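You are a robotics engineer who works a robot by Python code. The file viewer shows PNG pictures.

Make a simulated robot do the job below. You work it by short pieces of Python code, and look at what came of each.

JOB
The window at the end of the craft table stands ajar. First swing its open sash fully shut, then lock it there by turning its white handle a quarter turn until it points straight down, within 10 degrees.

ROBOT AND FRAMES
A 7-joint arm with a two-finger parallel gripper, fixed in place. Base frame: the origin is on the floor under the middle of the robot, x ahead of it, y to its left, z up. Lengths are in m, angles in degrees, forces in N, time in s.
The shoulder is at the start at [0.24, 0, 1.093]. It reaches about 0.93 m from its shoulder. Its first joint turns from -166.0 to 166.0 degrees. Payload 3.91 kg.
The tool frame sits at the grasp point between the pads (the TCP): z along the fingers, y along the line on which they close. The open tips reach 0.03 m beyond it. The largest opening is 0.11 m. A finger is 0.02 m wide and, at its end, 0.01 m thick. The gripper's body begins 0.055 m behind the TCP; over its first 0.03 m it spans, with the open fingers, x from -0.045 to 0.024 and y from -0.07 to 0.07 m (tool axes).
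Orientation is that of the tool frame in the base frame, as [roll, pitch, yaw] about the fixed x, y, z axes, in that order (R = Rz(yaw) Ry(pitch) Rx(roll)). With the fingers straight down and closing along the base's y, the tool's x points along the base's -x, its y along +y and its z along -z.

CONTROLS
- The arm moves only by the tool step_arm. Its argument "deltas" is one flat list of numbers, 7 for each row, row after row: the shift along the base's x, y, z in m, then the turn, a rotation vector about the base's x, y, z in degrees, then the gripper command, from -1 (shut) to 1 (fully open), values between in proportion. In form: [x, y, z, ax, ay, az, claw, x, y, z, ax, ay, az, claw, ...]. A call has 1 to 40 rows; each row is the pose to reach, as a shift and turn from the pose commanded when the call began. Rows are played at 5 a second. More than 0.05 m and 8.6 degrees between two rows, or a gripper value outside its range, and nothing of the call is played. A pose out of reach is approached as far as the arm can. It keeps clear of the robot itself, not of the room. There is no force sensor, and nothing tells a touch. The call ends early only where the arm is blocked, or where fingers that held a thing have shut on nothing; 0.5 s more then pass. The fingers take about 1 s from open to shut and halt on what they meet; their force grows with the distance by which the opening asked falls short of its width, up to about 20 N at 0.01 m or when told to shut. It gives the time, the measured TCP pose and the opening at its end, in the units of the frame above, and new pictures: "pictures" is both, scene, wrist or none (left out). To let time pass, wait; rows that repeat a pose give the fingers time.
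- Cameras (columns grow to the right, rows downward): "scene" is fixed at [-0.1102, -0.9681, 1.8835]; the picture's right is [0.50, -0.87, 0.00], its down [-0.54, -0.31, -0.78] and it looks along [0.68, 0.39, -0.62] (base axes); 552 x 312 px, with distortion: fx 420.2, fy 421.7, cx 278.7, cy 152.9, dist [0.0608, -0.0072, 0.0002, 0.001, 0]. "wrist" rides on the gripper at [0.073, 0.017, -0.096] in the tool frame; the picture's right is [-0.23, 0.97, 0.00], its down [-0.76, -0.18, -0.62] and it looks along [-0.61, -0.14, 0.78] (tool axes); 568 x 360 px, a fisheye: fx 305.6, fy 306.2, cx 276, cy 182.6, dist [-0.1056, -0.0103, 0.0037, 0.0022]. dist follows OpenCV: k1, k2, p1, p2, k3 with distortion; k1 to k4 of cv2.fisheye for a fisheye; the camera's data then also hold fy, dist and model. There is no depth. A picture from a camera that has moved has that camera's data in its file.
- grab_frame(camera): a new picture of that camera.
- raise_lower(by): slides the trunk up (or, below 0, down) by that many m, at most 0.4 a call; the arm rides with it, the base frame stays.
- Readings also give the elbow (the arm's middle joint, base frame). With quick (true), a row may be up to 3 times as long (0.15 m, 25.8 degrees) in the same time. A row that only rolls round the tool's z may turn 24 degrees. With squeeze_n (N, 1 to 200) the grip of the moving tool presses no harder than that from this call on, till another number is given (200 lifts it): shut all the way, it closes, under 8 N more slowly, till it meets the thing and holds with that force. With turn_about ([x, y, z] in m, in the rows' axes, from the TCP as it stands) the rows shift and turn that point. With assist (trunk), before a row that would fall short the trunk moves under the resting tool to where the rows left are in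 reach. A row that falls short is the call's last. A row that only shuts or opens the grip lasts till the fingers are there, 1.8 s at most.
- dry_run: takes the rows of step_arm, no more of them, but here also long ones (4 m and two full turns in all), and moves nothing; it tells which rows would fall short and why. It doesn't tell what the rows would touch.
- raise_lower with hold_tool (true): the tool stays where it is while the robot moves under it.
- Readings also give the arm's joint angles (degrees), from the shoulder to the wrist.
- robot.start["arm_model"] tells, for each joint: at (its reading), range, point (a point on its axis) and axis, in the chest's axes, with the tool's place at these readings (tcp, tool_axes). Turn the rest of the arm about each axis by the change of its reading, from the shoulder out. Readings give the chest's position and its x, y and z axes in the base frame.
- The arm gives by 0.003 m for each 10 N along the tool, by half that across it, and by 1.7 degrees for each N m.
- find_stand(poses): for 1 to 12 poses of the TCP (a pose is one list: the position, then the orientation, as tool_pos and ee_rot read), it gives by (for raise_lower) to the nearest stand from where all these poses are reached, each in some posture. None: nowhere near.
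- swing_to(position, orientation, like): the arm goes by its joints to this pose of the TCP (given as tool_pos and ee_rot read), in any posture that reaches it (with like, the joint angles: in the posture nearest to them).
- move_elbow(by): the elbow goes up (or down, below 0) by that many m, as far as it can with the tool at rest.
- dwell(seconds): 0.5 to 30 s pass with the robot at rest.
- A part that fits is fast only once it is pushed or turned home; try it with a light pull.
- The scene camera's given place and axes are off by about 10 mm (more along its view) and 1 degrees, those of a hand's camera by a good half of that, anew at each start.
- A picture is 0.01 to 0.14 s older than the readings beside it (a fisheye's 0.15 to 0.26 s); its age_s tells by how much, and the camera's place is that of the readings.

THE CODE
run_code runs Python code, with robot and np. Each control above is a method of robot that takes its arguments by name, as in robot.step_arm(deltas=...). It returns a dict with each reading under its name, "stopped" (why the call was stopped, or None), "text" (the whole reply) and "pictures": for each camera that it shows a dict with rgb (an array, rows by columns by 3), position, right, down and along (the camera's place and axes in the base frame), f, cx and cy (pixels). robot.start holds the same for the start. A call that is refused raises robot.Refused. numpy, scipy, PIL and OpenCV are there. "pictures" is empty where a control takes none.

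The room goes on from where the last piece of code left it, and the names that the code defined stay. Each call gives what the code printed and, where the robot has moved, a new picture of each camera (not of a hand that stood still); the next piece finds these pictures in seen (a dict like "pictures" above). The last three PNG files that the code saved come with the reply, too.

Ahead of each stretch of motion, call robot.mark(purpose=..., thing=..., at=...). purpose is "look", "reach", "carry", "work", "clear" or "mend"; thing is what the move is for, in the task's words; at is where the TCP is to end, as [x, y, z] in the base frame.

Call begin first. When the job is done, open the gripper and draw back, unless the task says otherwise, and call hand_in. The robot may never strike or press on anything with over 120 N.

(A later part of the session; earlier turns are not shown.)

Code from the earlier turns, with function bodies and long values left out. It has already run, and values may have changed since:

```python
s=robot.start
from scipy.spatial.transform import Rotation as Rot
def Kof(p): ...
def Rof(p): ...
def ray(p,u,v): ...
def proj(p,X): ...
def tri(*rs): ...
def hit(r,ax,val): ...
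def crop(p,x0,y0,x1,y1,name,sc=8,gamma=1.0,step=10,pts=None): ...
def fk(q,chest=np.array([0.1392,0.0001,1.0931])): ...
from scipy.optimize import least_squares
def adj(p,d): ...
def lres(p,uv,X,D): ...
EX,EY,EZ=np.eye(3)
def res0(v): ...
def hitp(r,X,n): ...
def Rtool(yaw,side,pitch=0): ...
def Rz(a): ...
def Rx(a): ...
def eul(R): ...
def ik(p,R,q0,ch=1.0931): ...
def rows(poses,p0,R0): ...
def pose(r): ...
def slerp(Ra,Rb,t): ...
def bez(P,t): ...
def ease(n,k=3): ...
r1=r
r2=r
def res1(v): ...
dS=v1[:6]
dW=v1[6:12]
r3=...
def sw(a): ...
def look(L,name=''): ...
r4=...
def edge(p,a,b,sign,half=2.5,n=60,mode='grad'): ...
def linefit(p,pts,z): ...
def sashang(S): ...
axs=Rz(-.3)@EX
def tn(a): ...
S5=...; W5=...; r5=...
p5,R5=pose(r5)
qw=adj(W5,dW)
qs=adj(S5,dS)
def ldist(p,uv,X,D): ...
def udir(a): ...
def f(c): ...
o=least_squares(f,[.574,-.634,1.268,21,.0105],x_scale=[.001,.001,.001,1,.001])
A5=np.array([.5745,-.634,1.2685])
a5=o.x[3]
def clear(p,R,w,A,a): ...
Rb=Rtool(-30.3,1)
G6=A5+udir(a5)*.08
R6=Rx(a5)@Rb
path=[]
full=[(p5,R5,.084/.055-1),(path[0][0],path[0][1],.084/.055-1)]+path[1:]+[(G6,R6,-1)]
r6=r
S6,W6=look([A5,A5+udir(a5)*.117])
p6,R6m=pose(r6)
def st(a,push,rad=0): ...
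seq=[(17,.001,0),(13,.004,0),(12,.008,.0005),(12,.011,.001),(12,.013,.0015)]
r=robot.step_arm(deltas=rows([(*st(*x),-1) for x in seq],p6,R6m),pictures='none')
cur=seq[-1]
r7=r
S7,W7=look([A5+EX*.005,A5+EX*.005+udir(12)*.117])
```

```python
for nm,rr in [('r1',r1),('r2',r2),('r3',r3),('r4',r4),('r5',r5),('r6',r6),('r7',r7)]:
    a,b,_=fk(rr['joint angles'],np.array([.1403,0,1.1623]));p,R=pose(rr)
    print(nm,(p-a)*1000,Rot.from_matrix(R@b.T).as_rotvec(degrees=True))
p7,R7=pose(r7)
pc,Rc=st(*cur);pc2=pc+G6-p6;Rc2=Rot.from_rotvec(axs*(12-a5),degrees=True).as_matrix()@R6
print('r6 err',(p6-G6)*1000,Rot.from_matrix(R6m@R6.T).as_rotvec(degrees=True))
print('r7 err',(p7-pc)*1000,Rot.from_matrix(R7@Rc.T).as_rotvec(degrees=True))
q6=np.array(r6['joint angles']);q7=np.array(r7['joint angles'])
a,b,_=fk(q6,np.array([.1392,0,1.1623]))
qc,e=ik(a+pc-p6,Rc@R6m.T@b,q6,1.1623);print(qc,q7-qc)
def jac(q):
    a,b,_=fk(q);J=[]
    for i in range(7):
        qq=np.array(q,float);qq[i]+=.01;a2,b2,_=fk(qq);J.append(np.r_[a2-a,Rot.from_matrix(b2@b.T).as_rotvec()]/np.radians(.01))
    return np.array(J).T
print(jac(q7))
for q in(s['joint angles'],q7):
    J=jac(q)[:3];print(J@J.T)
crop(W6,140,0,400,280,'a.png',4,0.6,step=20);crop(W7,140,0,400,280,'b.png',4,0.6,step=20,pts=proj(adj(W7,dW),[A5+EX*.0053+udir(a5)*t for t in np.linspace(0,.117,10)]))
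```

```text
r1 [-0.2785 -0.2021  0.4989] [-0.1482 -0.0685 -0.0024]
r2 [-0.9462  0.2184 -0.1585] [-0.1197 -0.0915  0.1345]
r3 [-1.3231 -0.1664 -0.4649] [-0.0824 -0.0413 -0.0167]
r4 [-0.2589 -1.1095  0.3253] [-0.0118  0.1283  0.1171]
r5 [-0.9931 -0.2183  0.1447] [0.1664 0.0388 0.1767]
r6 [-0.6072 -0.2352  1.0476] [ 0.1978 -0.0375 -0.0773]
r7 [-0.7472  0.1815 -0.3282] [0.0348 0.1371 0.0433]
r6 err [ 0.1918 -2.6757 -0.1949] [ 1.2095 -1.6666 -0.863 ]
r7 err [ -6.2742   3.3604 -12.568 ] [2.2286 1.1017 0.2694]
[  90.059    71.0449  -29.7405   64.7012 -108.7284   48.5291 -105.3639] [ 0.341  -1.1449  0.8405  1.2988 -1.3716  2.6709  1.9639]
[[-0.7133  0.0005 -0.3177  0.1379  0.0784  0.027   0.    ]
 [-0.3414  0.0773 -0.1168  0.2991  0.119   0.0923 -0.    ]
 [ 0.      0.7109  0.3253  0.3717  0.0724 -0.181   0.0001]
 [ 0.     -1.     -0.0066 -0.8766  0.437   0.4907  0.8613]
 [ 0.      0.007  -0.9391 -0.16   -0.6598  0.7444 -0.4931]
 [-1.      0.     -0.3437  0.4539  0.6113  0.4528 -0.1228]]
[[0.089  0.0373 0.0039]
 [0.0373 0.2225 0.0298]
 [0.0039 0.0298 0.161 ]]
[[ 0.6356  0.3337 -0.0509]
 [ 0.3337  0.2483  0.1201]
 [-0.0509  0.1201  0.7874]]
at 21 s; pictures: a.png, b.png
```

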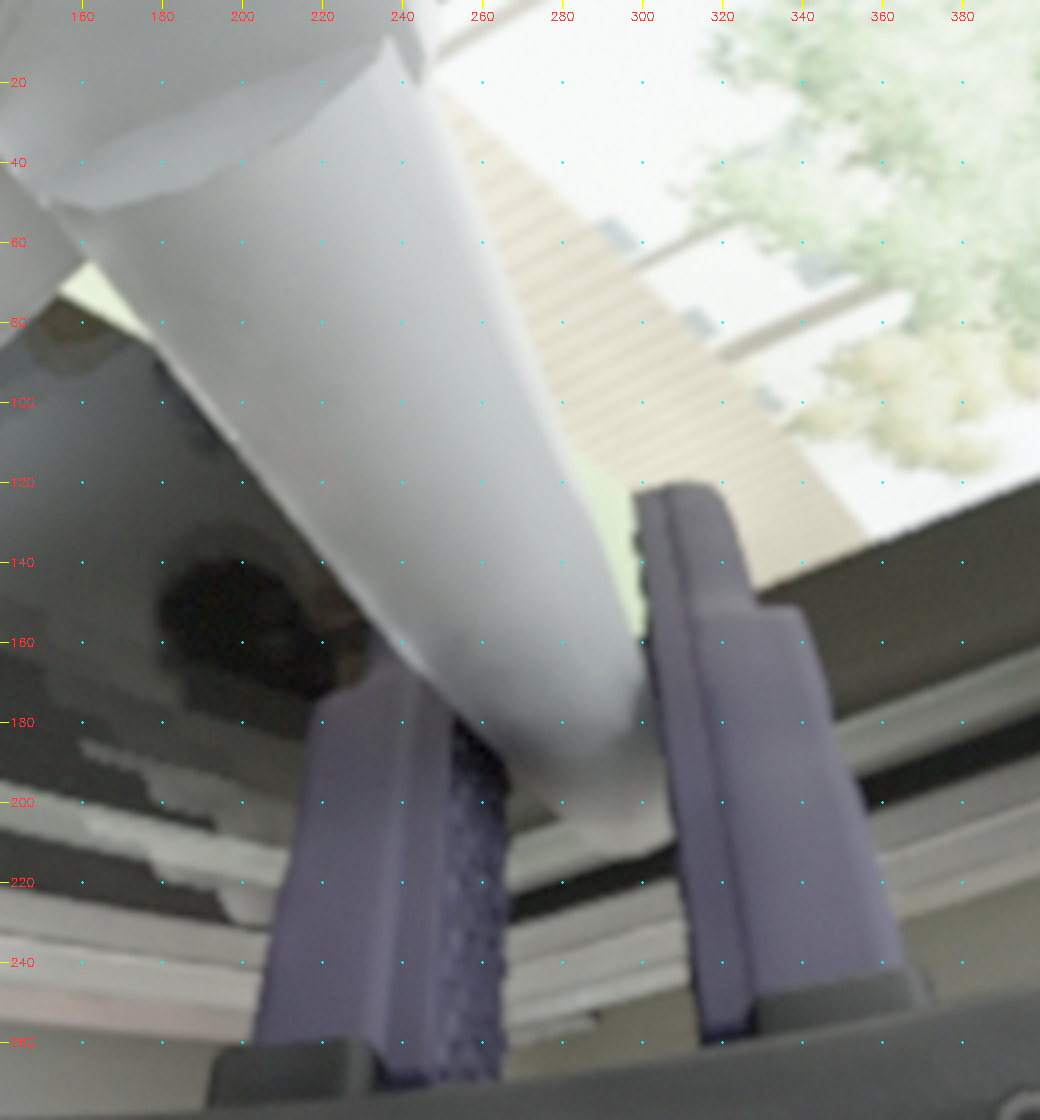

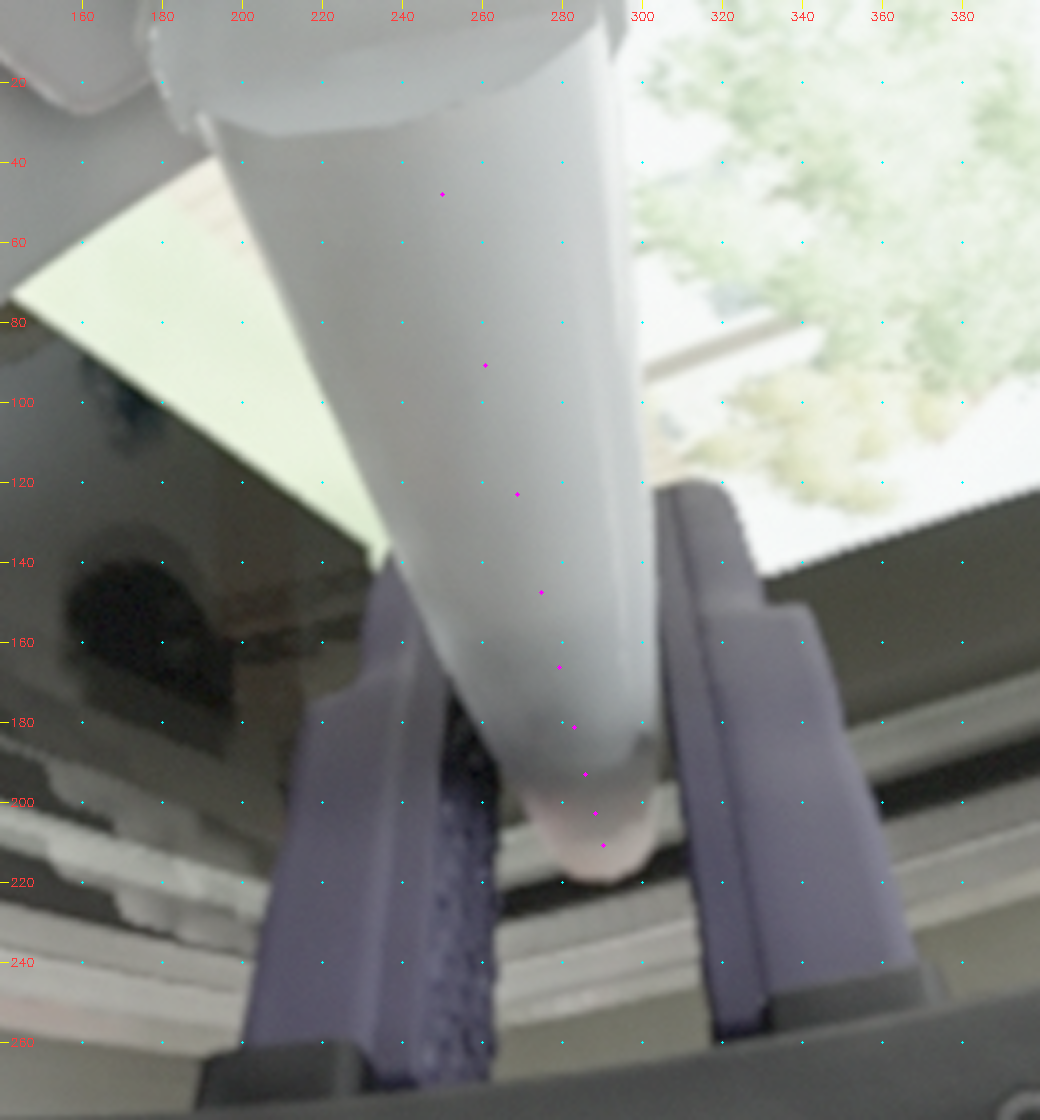

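```python
def Cm(q,a=.0015,b=.025):
    J=jac(q);return J@np.diag([a]*4+[b]*3)@J.T
e7=np.r_[p7-pc,Rot.from_matrix(R7@Rc.T).as_rotvec()]
for a,b in [(.0005,.028),(.001,.028),(.002,.028),(.003,.025),(.001,.01)]:
    C0=Cm(s['joint angles'],a,b);K0=np.linalg.inv(C0)
    print(a,b,'start mm/N',np.diag(C0)[:3]*1e3,1e3/np.diag(K0)[:3],'deg/Nm',np.degrees(np.diag(C0)[3:]),'\n   wrench on hand now',np.linalg.solve(Cm(q7,a,b),e7))
print('tangent',np.cross(axs,udir(21)))
```

```text
0.0005 0.028 start mm/N [1.1445 1.1135 0.0805] [0.0307 0.1449 0.0518] deg/Nm [1.4298 1.5537 1.9439] 
   wrench on hand now [-145.4795  387.6574 -123.1184  -20.3596  -24.185   -54.5178]
0.001 0.028 start mm/N [1.169  1.2065 0.161 ] [0.0612 0.2763 0.1028] deg/Nm [1.4682 1.5804 1.9935] 
   wrench on hand now [-73.3482 197.3938 -60.5313  -9.2454 -11.3246 -28.1903]
0.002 0.028 start mm/N [1.218  1.3925 0.3219] [0.1217 0.5053 0.2031] deg/Nm [1.5448 1.6337 2.0927] 
   wrench on hand now [-37.2773 102.2379 -29.2407  -3.69    -4.9069 -15.0176]
0.003 0.025 start mm/N [1.1471 1.4692 0.4829] [0.1813 0.679  0.2996] deg/Nm [1.4724 1.5234 1.989 ] 
   wrench on hand now [-25.3914  71.3366 -18.5685  -1.6167  -2.6033 -10.836 ]
0.001 0.01 start mm/N [0.449  0.5505 0.161 ] [0.0606 0.2365 0.1005] deg/Nm [0.5736 0.5987 0.7757] 
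   wrench on hand now [-75.5102 210.0972 -56.8469  -5.8909  -8.6281 -31.4946]
tangent [ 0.0019  0.3584 -0.9336]
at 21 s; pictures: none, as the robot has not moved
```

```python
def cmd(a,lead,push,rot=0,rad=0):
    p,_=st(a,push,rad);_,R=st(a+rot,push);return p+np.cross(axs,udir(a))*lead,R
def report(r):
    p,R=pose(r);D=p-A5;a=np.degrees(np.arctan2(-D[2],-D[1]));y=R[:,1]
    print('stopped',r['stopped'],'| tcp angle %.1f radius %.4f x %.4f hand roll %.1f grip %.4f'%(a,np.hypot(D[1],D[2]),p[0],np.degrees(np.arctan2(-y[1],y[2])),r['grip_width']),'err',(p-CP[0])*1000,Rot.from_matrix(R@CP[1].T).as_rotvec(degrees=True),r['joint angles'])
    return a
def go(ps,g=-1):
    global CP
    r=robot.step_arm(deltas=rows([(p,R,g) for p,R in ps],*CP),pictures='none');CP=ps[-1] if not r['stopped'] else pose(r);return r
CP=st(*cur)
ps=[cmd(21,-.006,.013,-5),cmd(21,.002,.013,-1),cmd(22,.008,.013,0),cmd(23,.013,.013,1),cmd(24,.015,.013,1)]
robot.mark(purpose='work',thing='white handle',at=[float(x) for x in st(90,.006)[0]])
r=go(ps);report(r);r8=r
S8,W8=look([A5+EX*.0053+udir(a5)*t for t in (0,.06,.117)]);print(sashang(S8))
```

```text
stopped None | tcp angle 27.0 radius 0.0845 x 0.5811 hand roll 26.6 grip 0.0167 err [-6.241  -5.5901  8.2897] [ 0.3867 -0.6839 -0.3432] [90.4, 70.5, -29.4, 65.7, -111.0, 55.1, -91.8]
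[(-0.4, 0.66, 0.18), (-0.32, 0.7, 0.31), (-0.36, 0.6844, 0.24)]
at 23 s; pictures: scene, wrist, a.png, b.png
```

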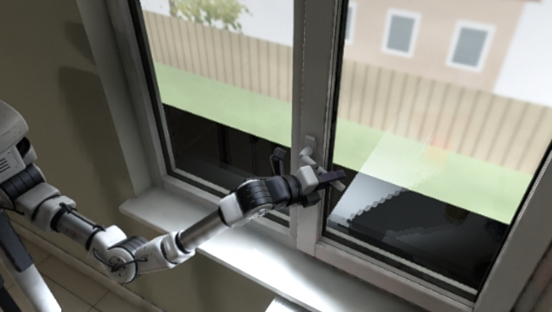

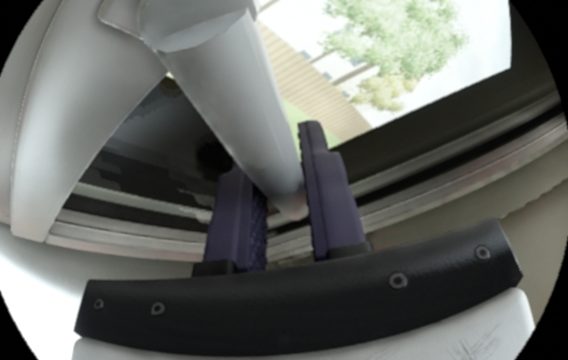

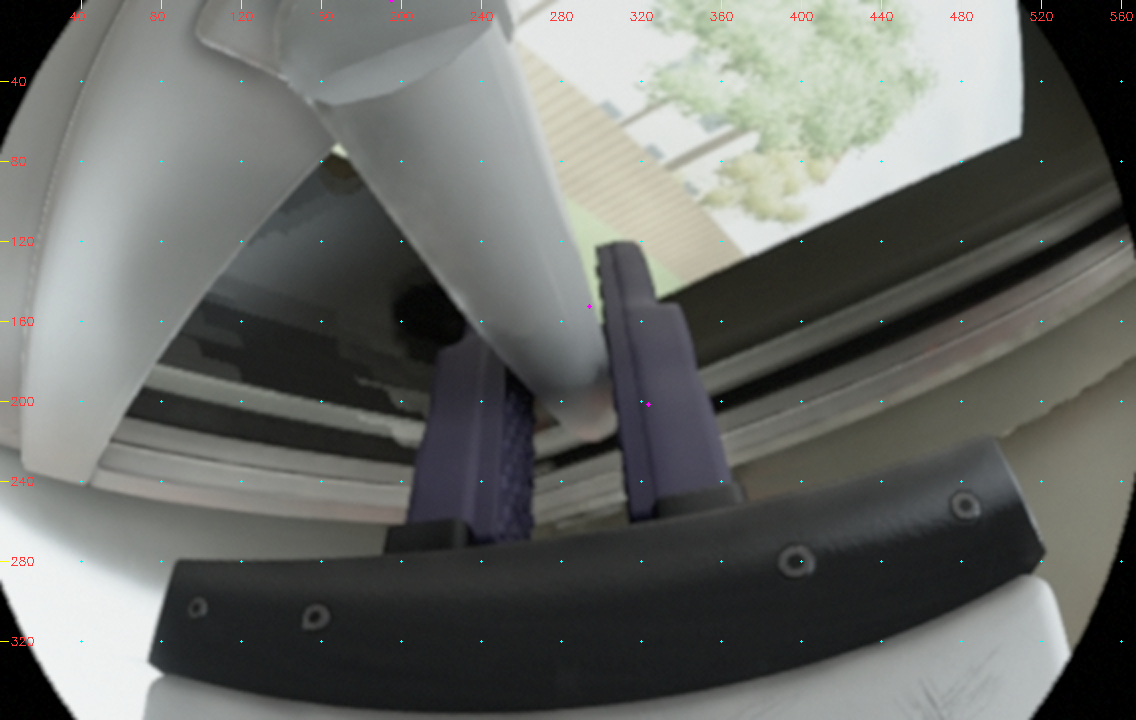

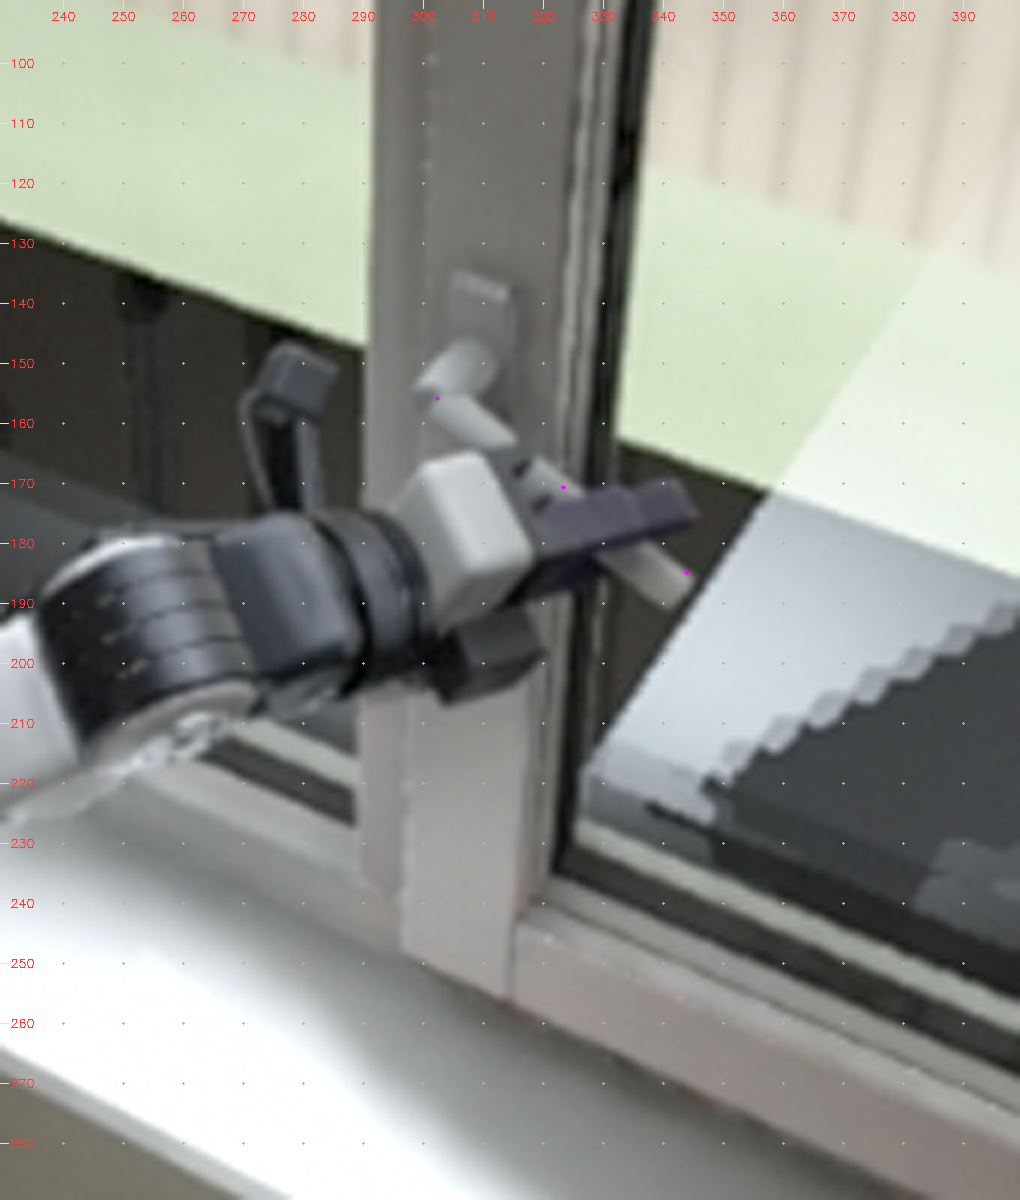

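```python
r=go([cmd(a,.011,.013,-1.5) for a in (30,34,38,42,45)]);a=report(r)
if not r['stopped'] and a>41 and r['grip_width']<.02:
    r=go([cmd(a,.011,.013,-1.5) for a in (49,54,59,64,68,71)]);a=report(r)
r9=r;S9,W9=look([A5+EX*.0053+udir(a)*t for t in (0,.06,.117)]);print(sashang(S9))
```

```text
stopped None | tcp angle 45.8 radius 0.0850 x 0.5804 hand roll 44.9 grip 0.0167 err [-7.0378 -8.0832  4.7242] [ 0.1658 -0.5212 -0.3031] [90.6, 71.7, -29.9, 65.0, -109.9, 64.3, -76.1]
stopped None | tcp angle 72.0 radius 0.0846 x 0.5814 hand roll 71.2 grip 0.0167 err [-6.2155 -8.927   1.0046] [ 0.4923 -0.5826 -0.5542] [90.2, 73.1, -29.4, 62.9, -104.5, 76.8, -55.7]
[(-0.4, 0.66, 0.15), (-0.33, 0.7, 0.3), (-0.37, 0.6845, 0.21)]
at 26 s; pictures: scene, wrist, a.png, b.png
```

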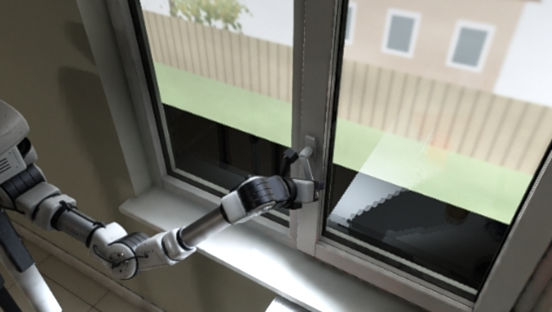

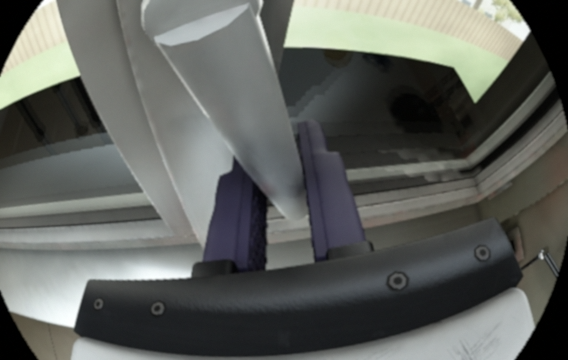

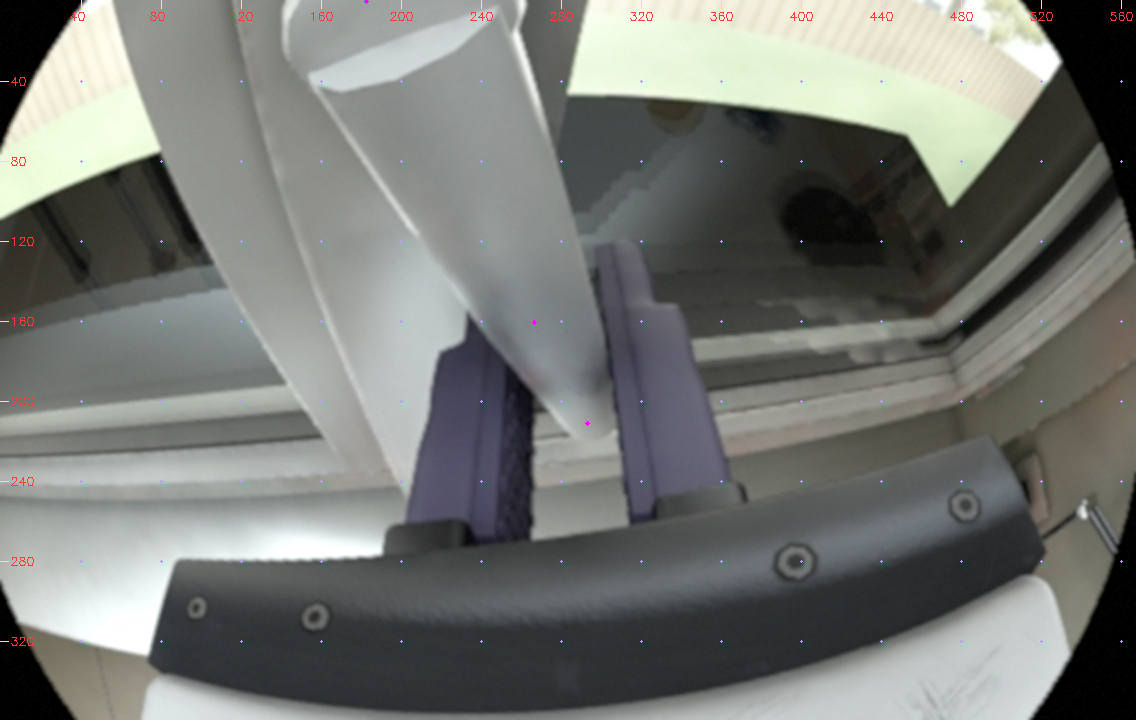

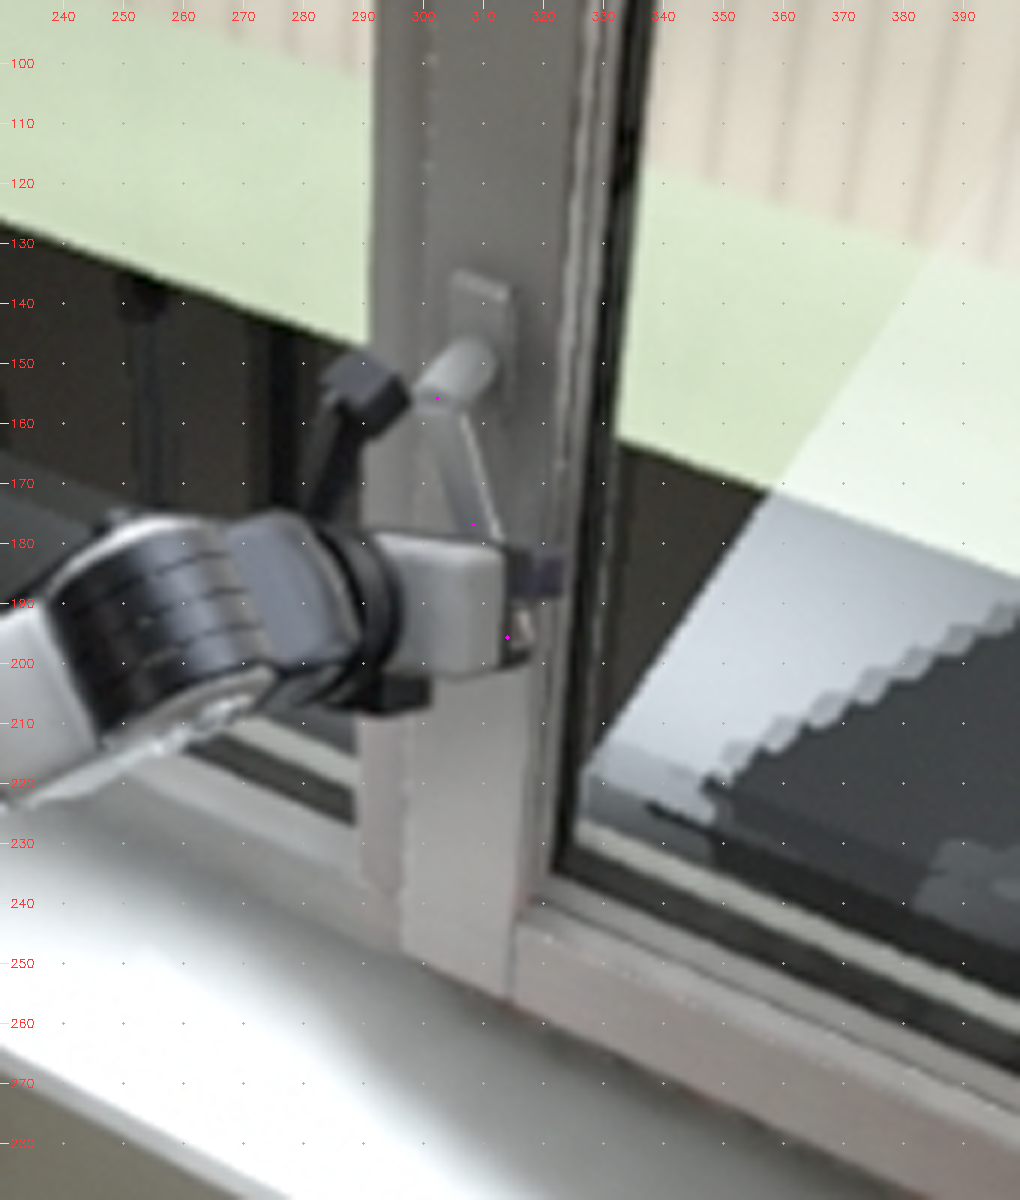

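```python
r=go([cmd(a,.0105,.013,-1.5) for a in (75,80,85,88,90)]);a=report(r)
r10=r;S10,W10=look([A5+EX*.0053+udir(90)*t for t in (0,.06,.117)]);print(sashang(S10),r['text'])
```

```text
stopped None | tcp angle 89.3 radius 0.0837 x 0.5811 hand roll 89.5 grip 0.0167 err [ -6.6566 -10.6667  -1.1293] [-0.2309 -0.5057 -0.4109] [88.6, 73.5, -26.6, 60.7, -100.7, 85.4, -42.2]
[(-0.4, 0.66, 0.2), (-0.32, 0.7, 0.26), (-0.37, 0.6845, 0.25)] clock: 27.0
tool_pos: [0.5811, -0.635, 1.1848]
ee_rot: [179.0, -60.3, -1.6]
grip_width: 0.0167
joint angles: [88.6, 73.5, -26.6, 60.7, -100.7, 85.4, -42.2]
elbow: [0.2659, -0.3531, 1.0937]
joints allow a turn about the tool's z of: [210.0, -130.0]
trunk travel left (down, up): [-0.678, 0.005]
chest position: [0.139, -0.0008, 1.1631]
chest axes: [[1.0, 0.0, 0.0007], [0.0, 1.0, 0.0023], [-0.0007, -0.0023, 1.0]]
at 27 s; pictures: scene, wrist, a.png, b.png
```

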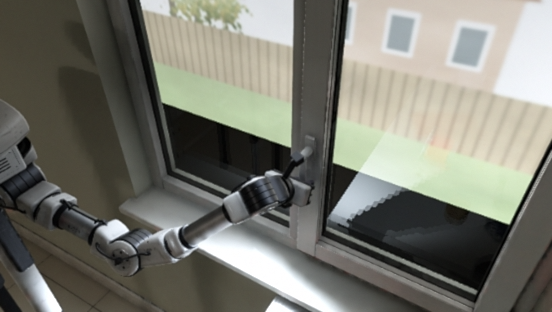

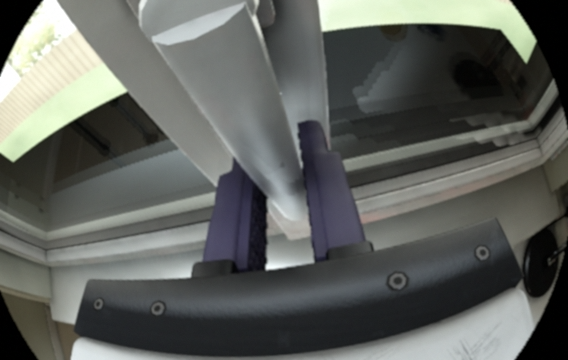

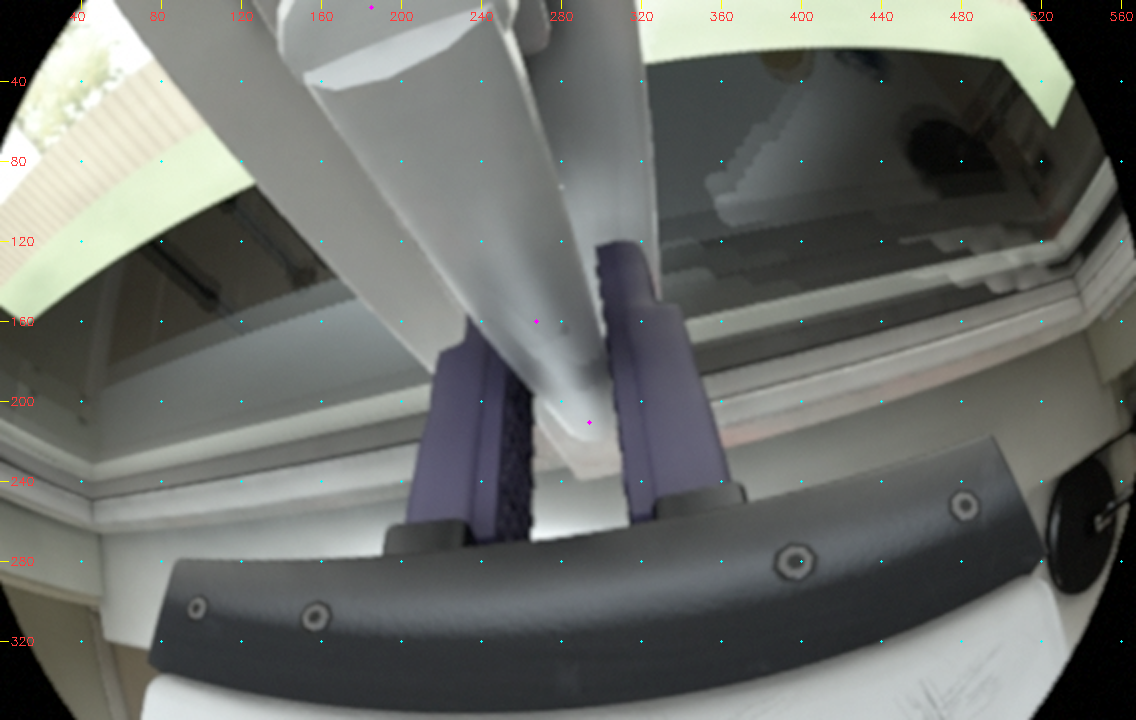

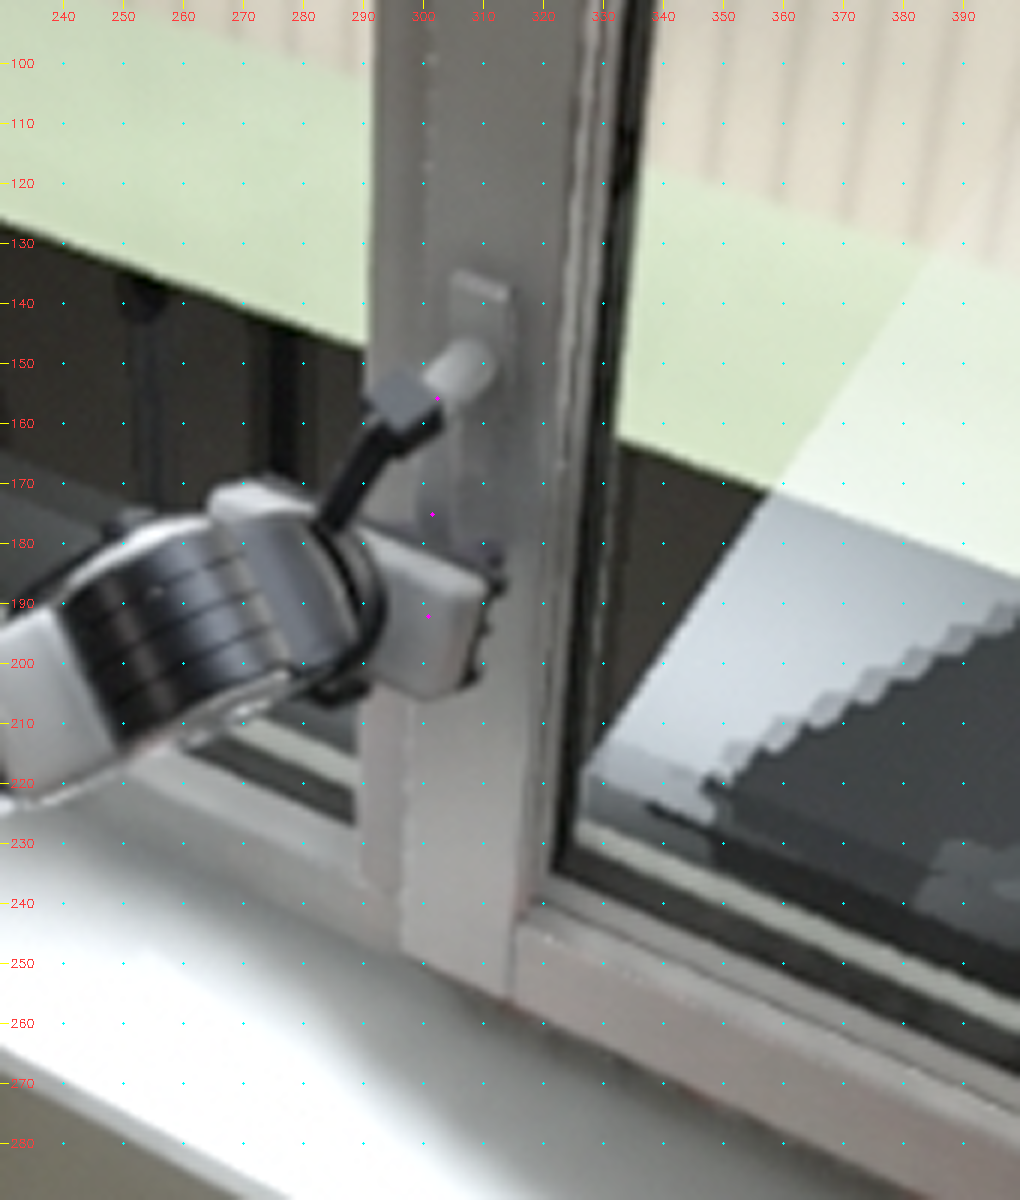

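```python
ps=[cmd(90,.004,.010,-1.5),cmd(90,-.001,.006,-1.5),cmd(90,-.002,.002,-1.5)]
robot.mark(purpose='work',thing='white handle',at=[float(x) for x in ps[-1][0]])
r=go(ps);report(r);r11=r
S11=robot.grab_frame(camera='scene')['pictures']['scene'];print(sashang(S11))
```

```text
stopped None | tcp angle 89.7 radius 0.0843 x 0.5803 hand roll 89.8 grip 0.0167 err [ 3.6087  2.3755 -1.7293] [ 0.0265 -0.3125  0.8223] [88.5, 74.4, -26.6, 58.4, -99.6, 86.2, -43.9]
[(-0.25, 0.6586, 0.18), (-0.17, 0.6986, 0.24), (-0.19, 0.6829, 0.2)]
at 28 s; pictures: scene, wrist
```

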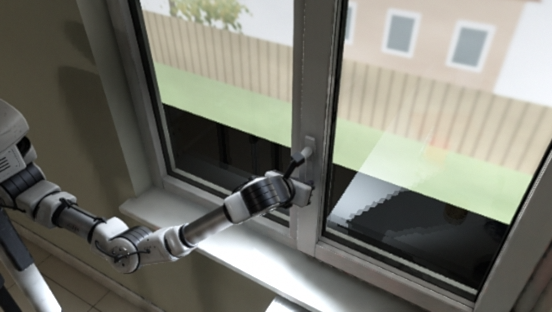

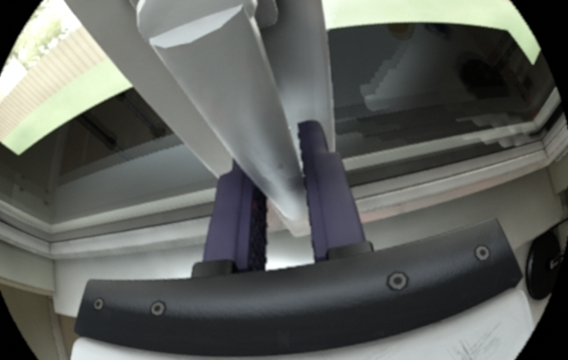

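```python
pn,Rn=cmd(90,0,.008,-1.5);Pe=np.array([.44,-.60,1.23])
robot.mark(purpose='clear',thing='white handle',at=[float(x) for x in Pe])
ps=[(pn,Rn,-1),(pn,Rn,-.2)]+[(bez([pn,pn-Rn[:,2]*.08,Pe],t),Rn,min(1,.2+2*t)) for t in ease(8)]
d=rows(ps,*CP);t=robot.dry_run(deltas=d)['text'];print(t)
if 'every row' in t:
    r=robot.step_arm(deltas=d,pictures='none');print(r['text'])
    S12,W12=look([A5+EX*.0053+udir(90)*t for t in (0,.06,.117)]);print(sashang(S12))
```

```text
every row is in reach
clock: 30.9
tool_pos: [0.4402, -0.5984, 1.2228]
ee_rot: [-178.6, -59.8, -2.7]
grip_width: 0.1099
joint angles: [101.4, 71.0, -22.0, 74.0, -93.7, 99.0, -37.0]
elbow: [0.1832, -0.3474, 1.0788]
joints allow a turn about the tool's z of: [210.0, -130.0]
trunk travel left (down, up): [-0.678, 0.005]
chest position: [0.1399, 0.0013, 1.1613]
chest axes: [[1.0, 0.0, -0.0001], [0.0, 1.0, 0.0], [0.0001, 0.0, 1.0]]
[(-0.27, 0.6588, 0.16), (-0.19, 0.6987, 0.25), (-0.2, 0.683, 0.22)]
at 31 s; pictures: scene, wrist, a.png, b.png
```

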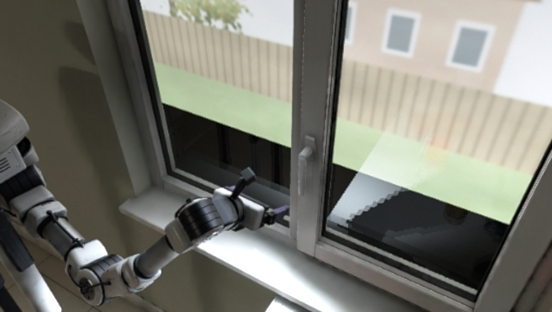

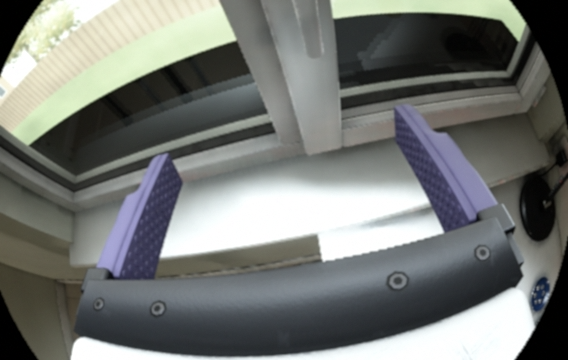

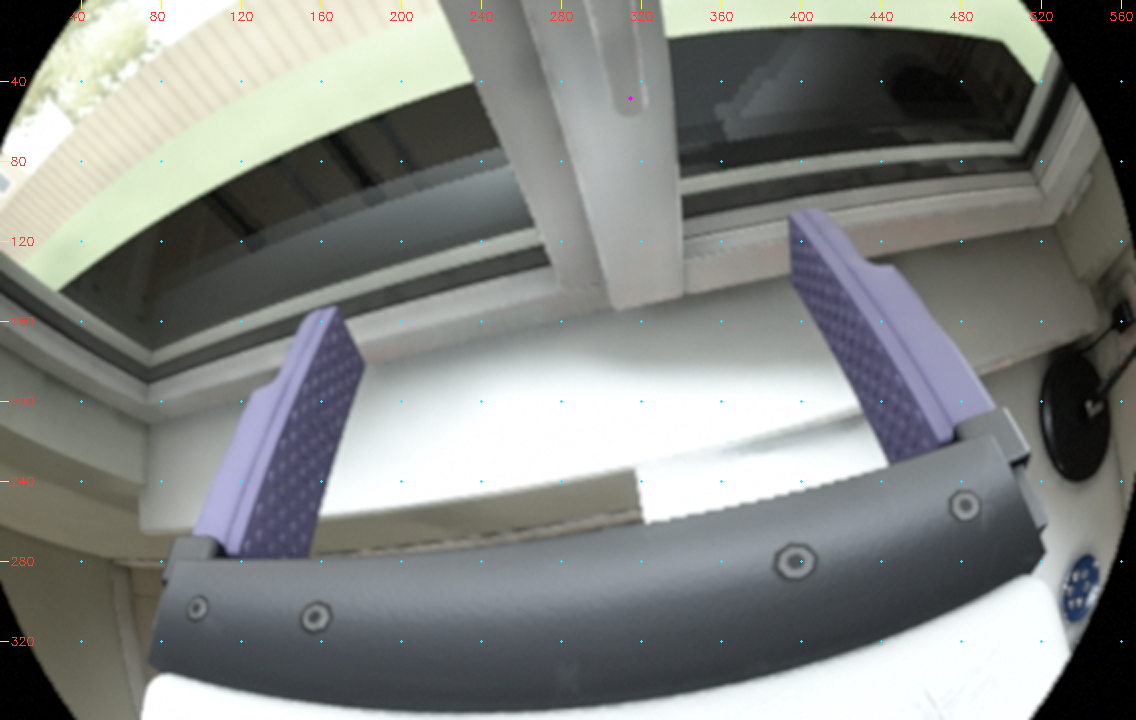

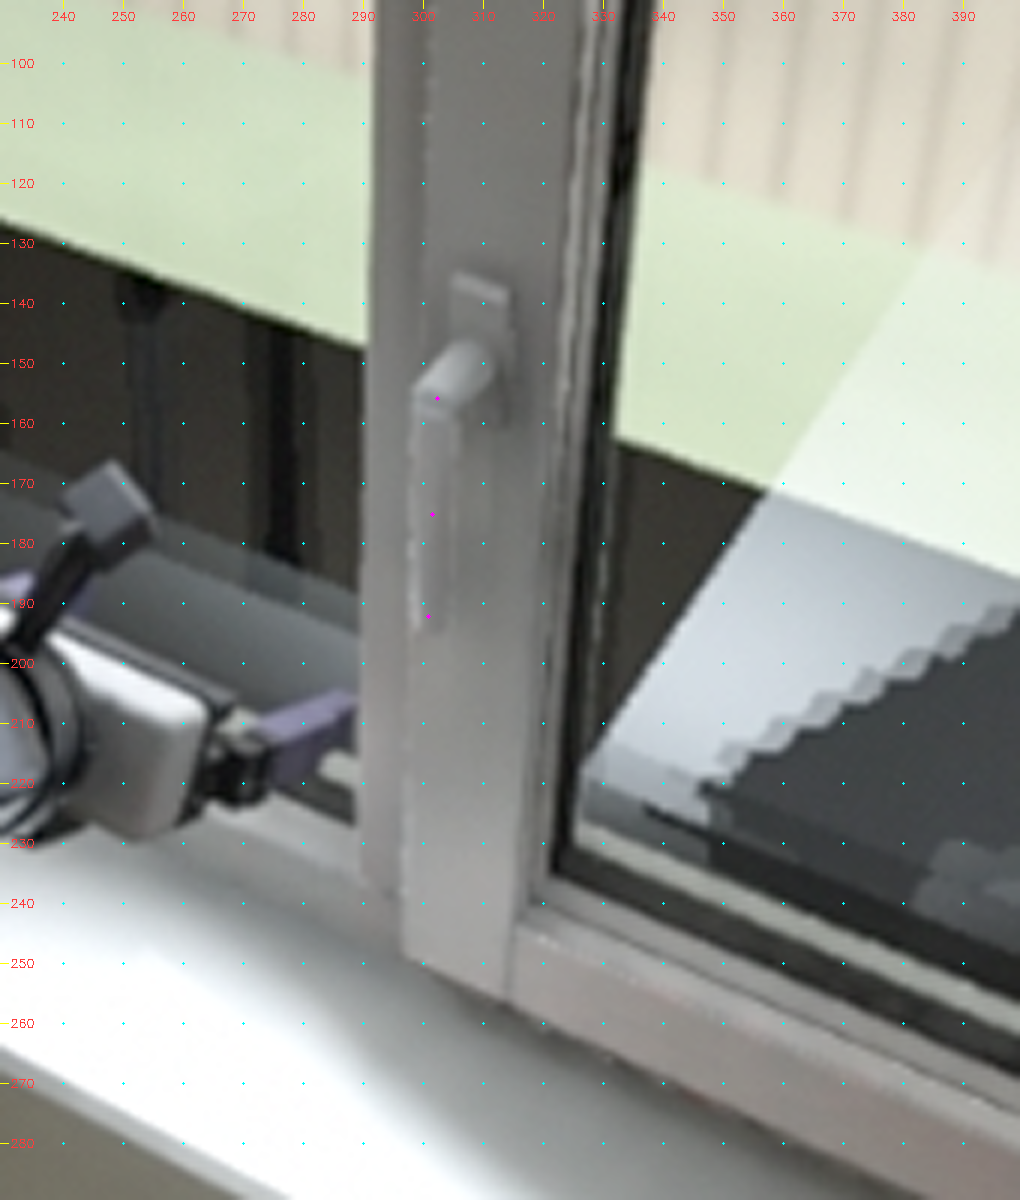

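Request:
hand_in()

```text
Handed in.
```

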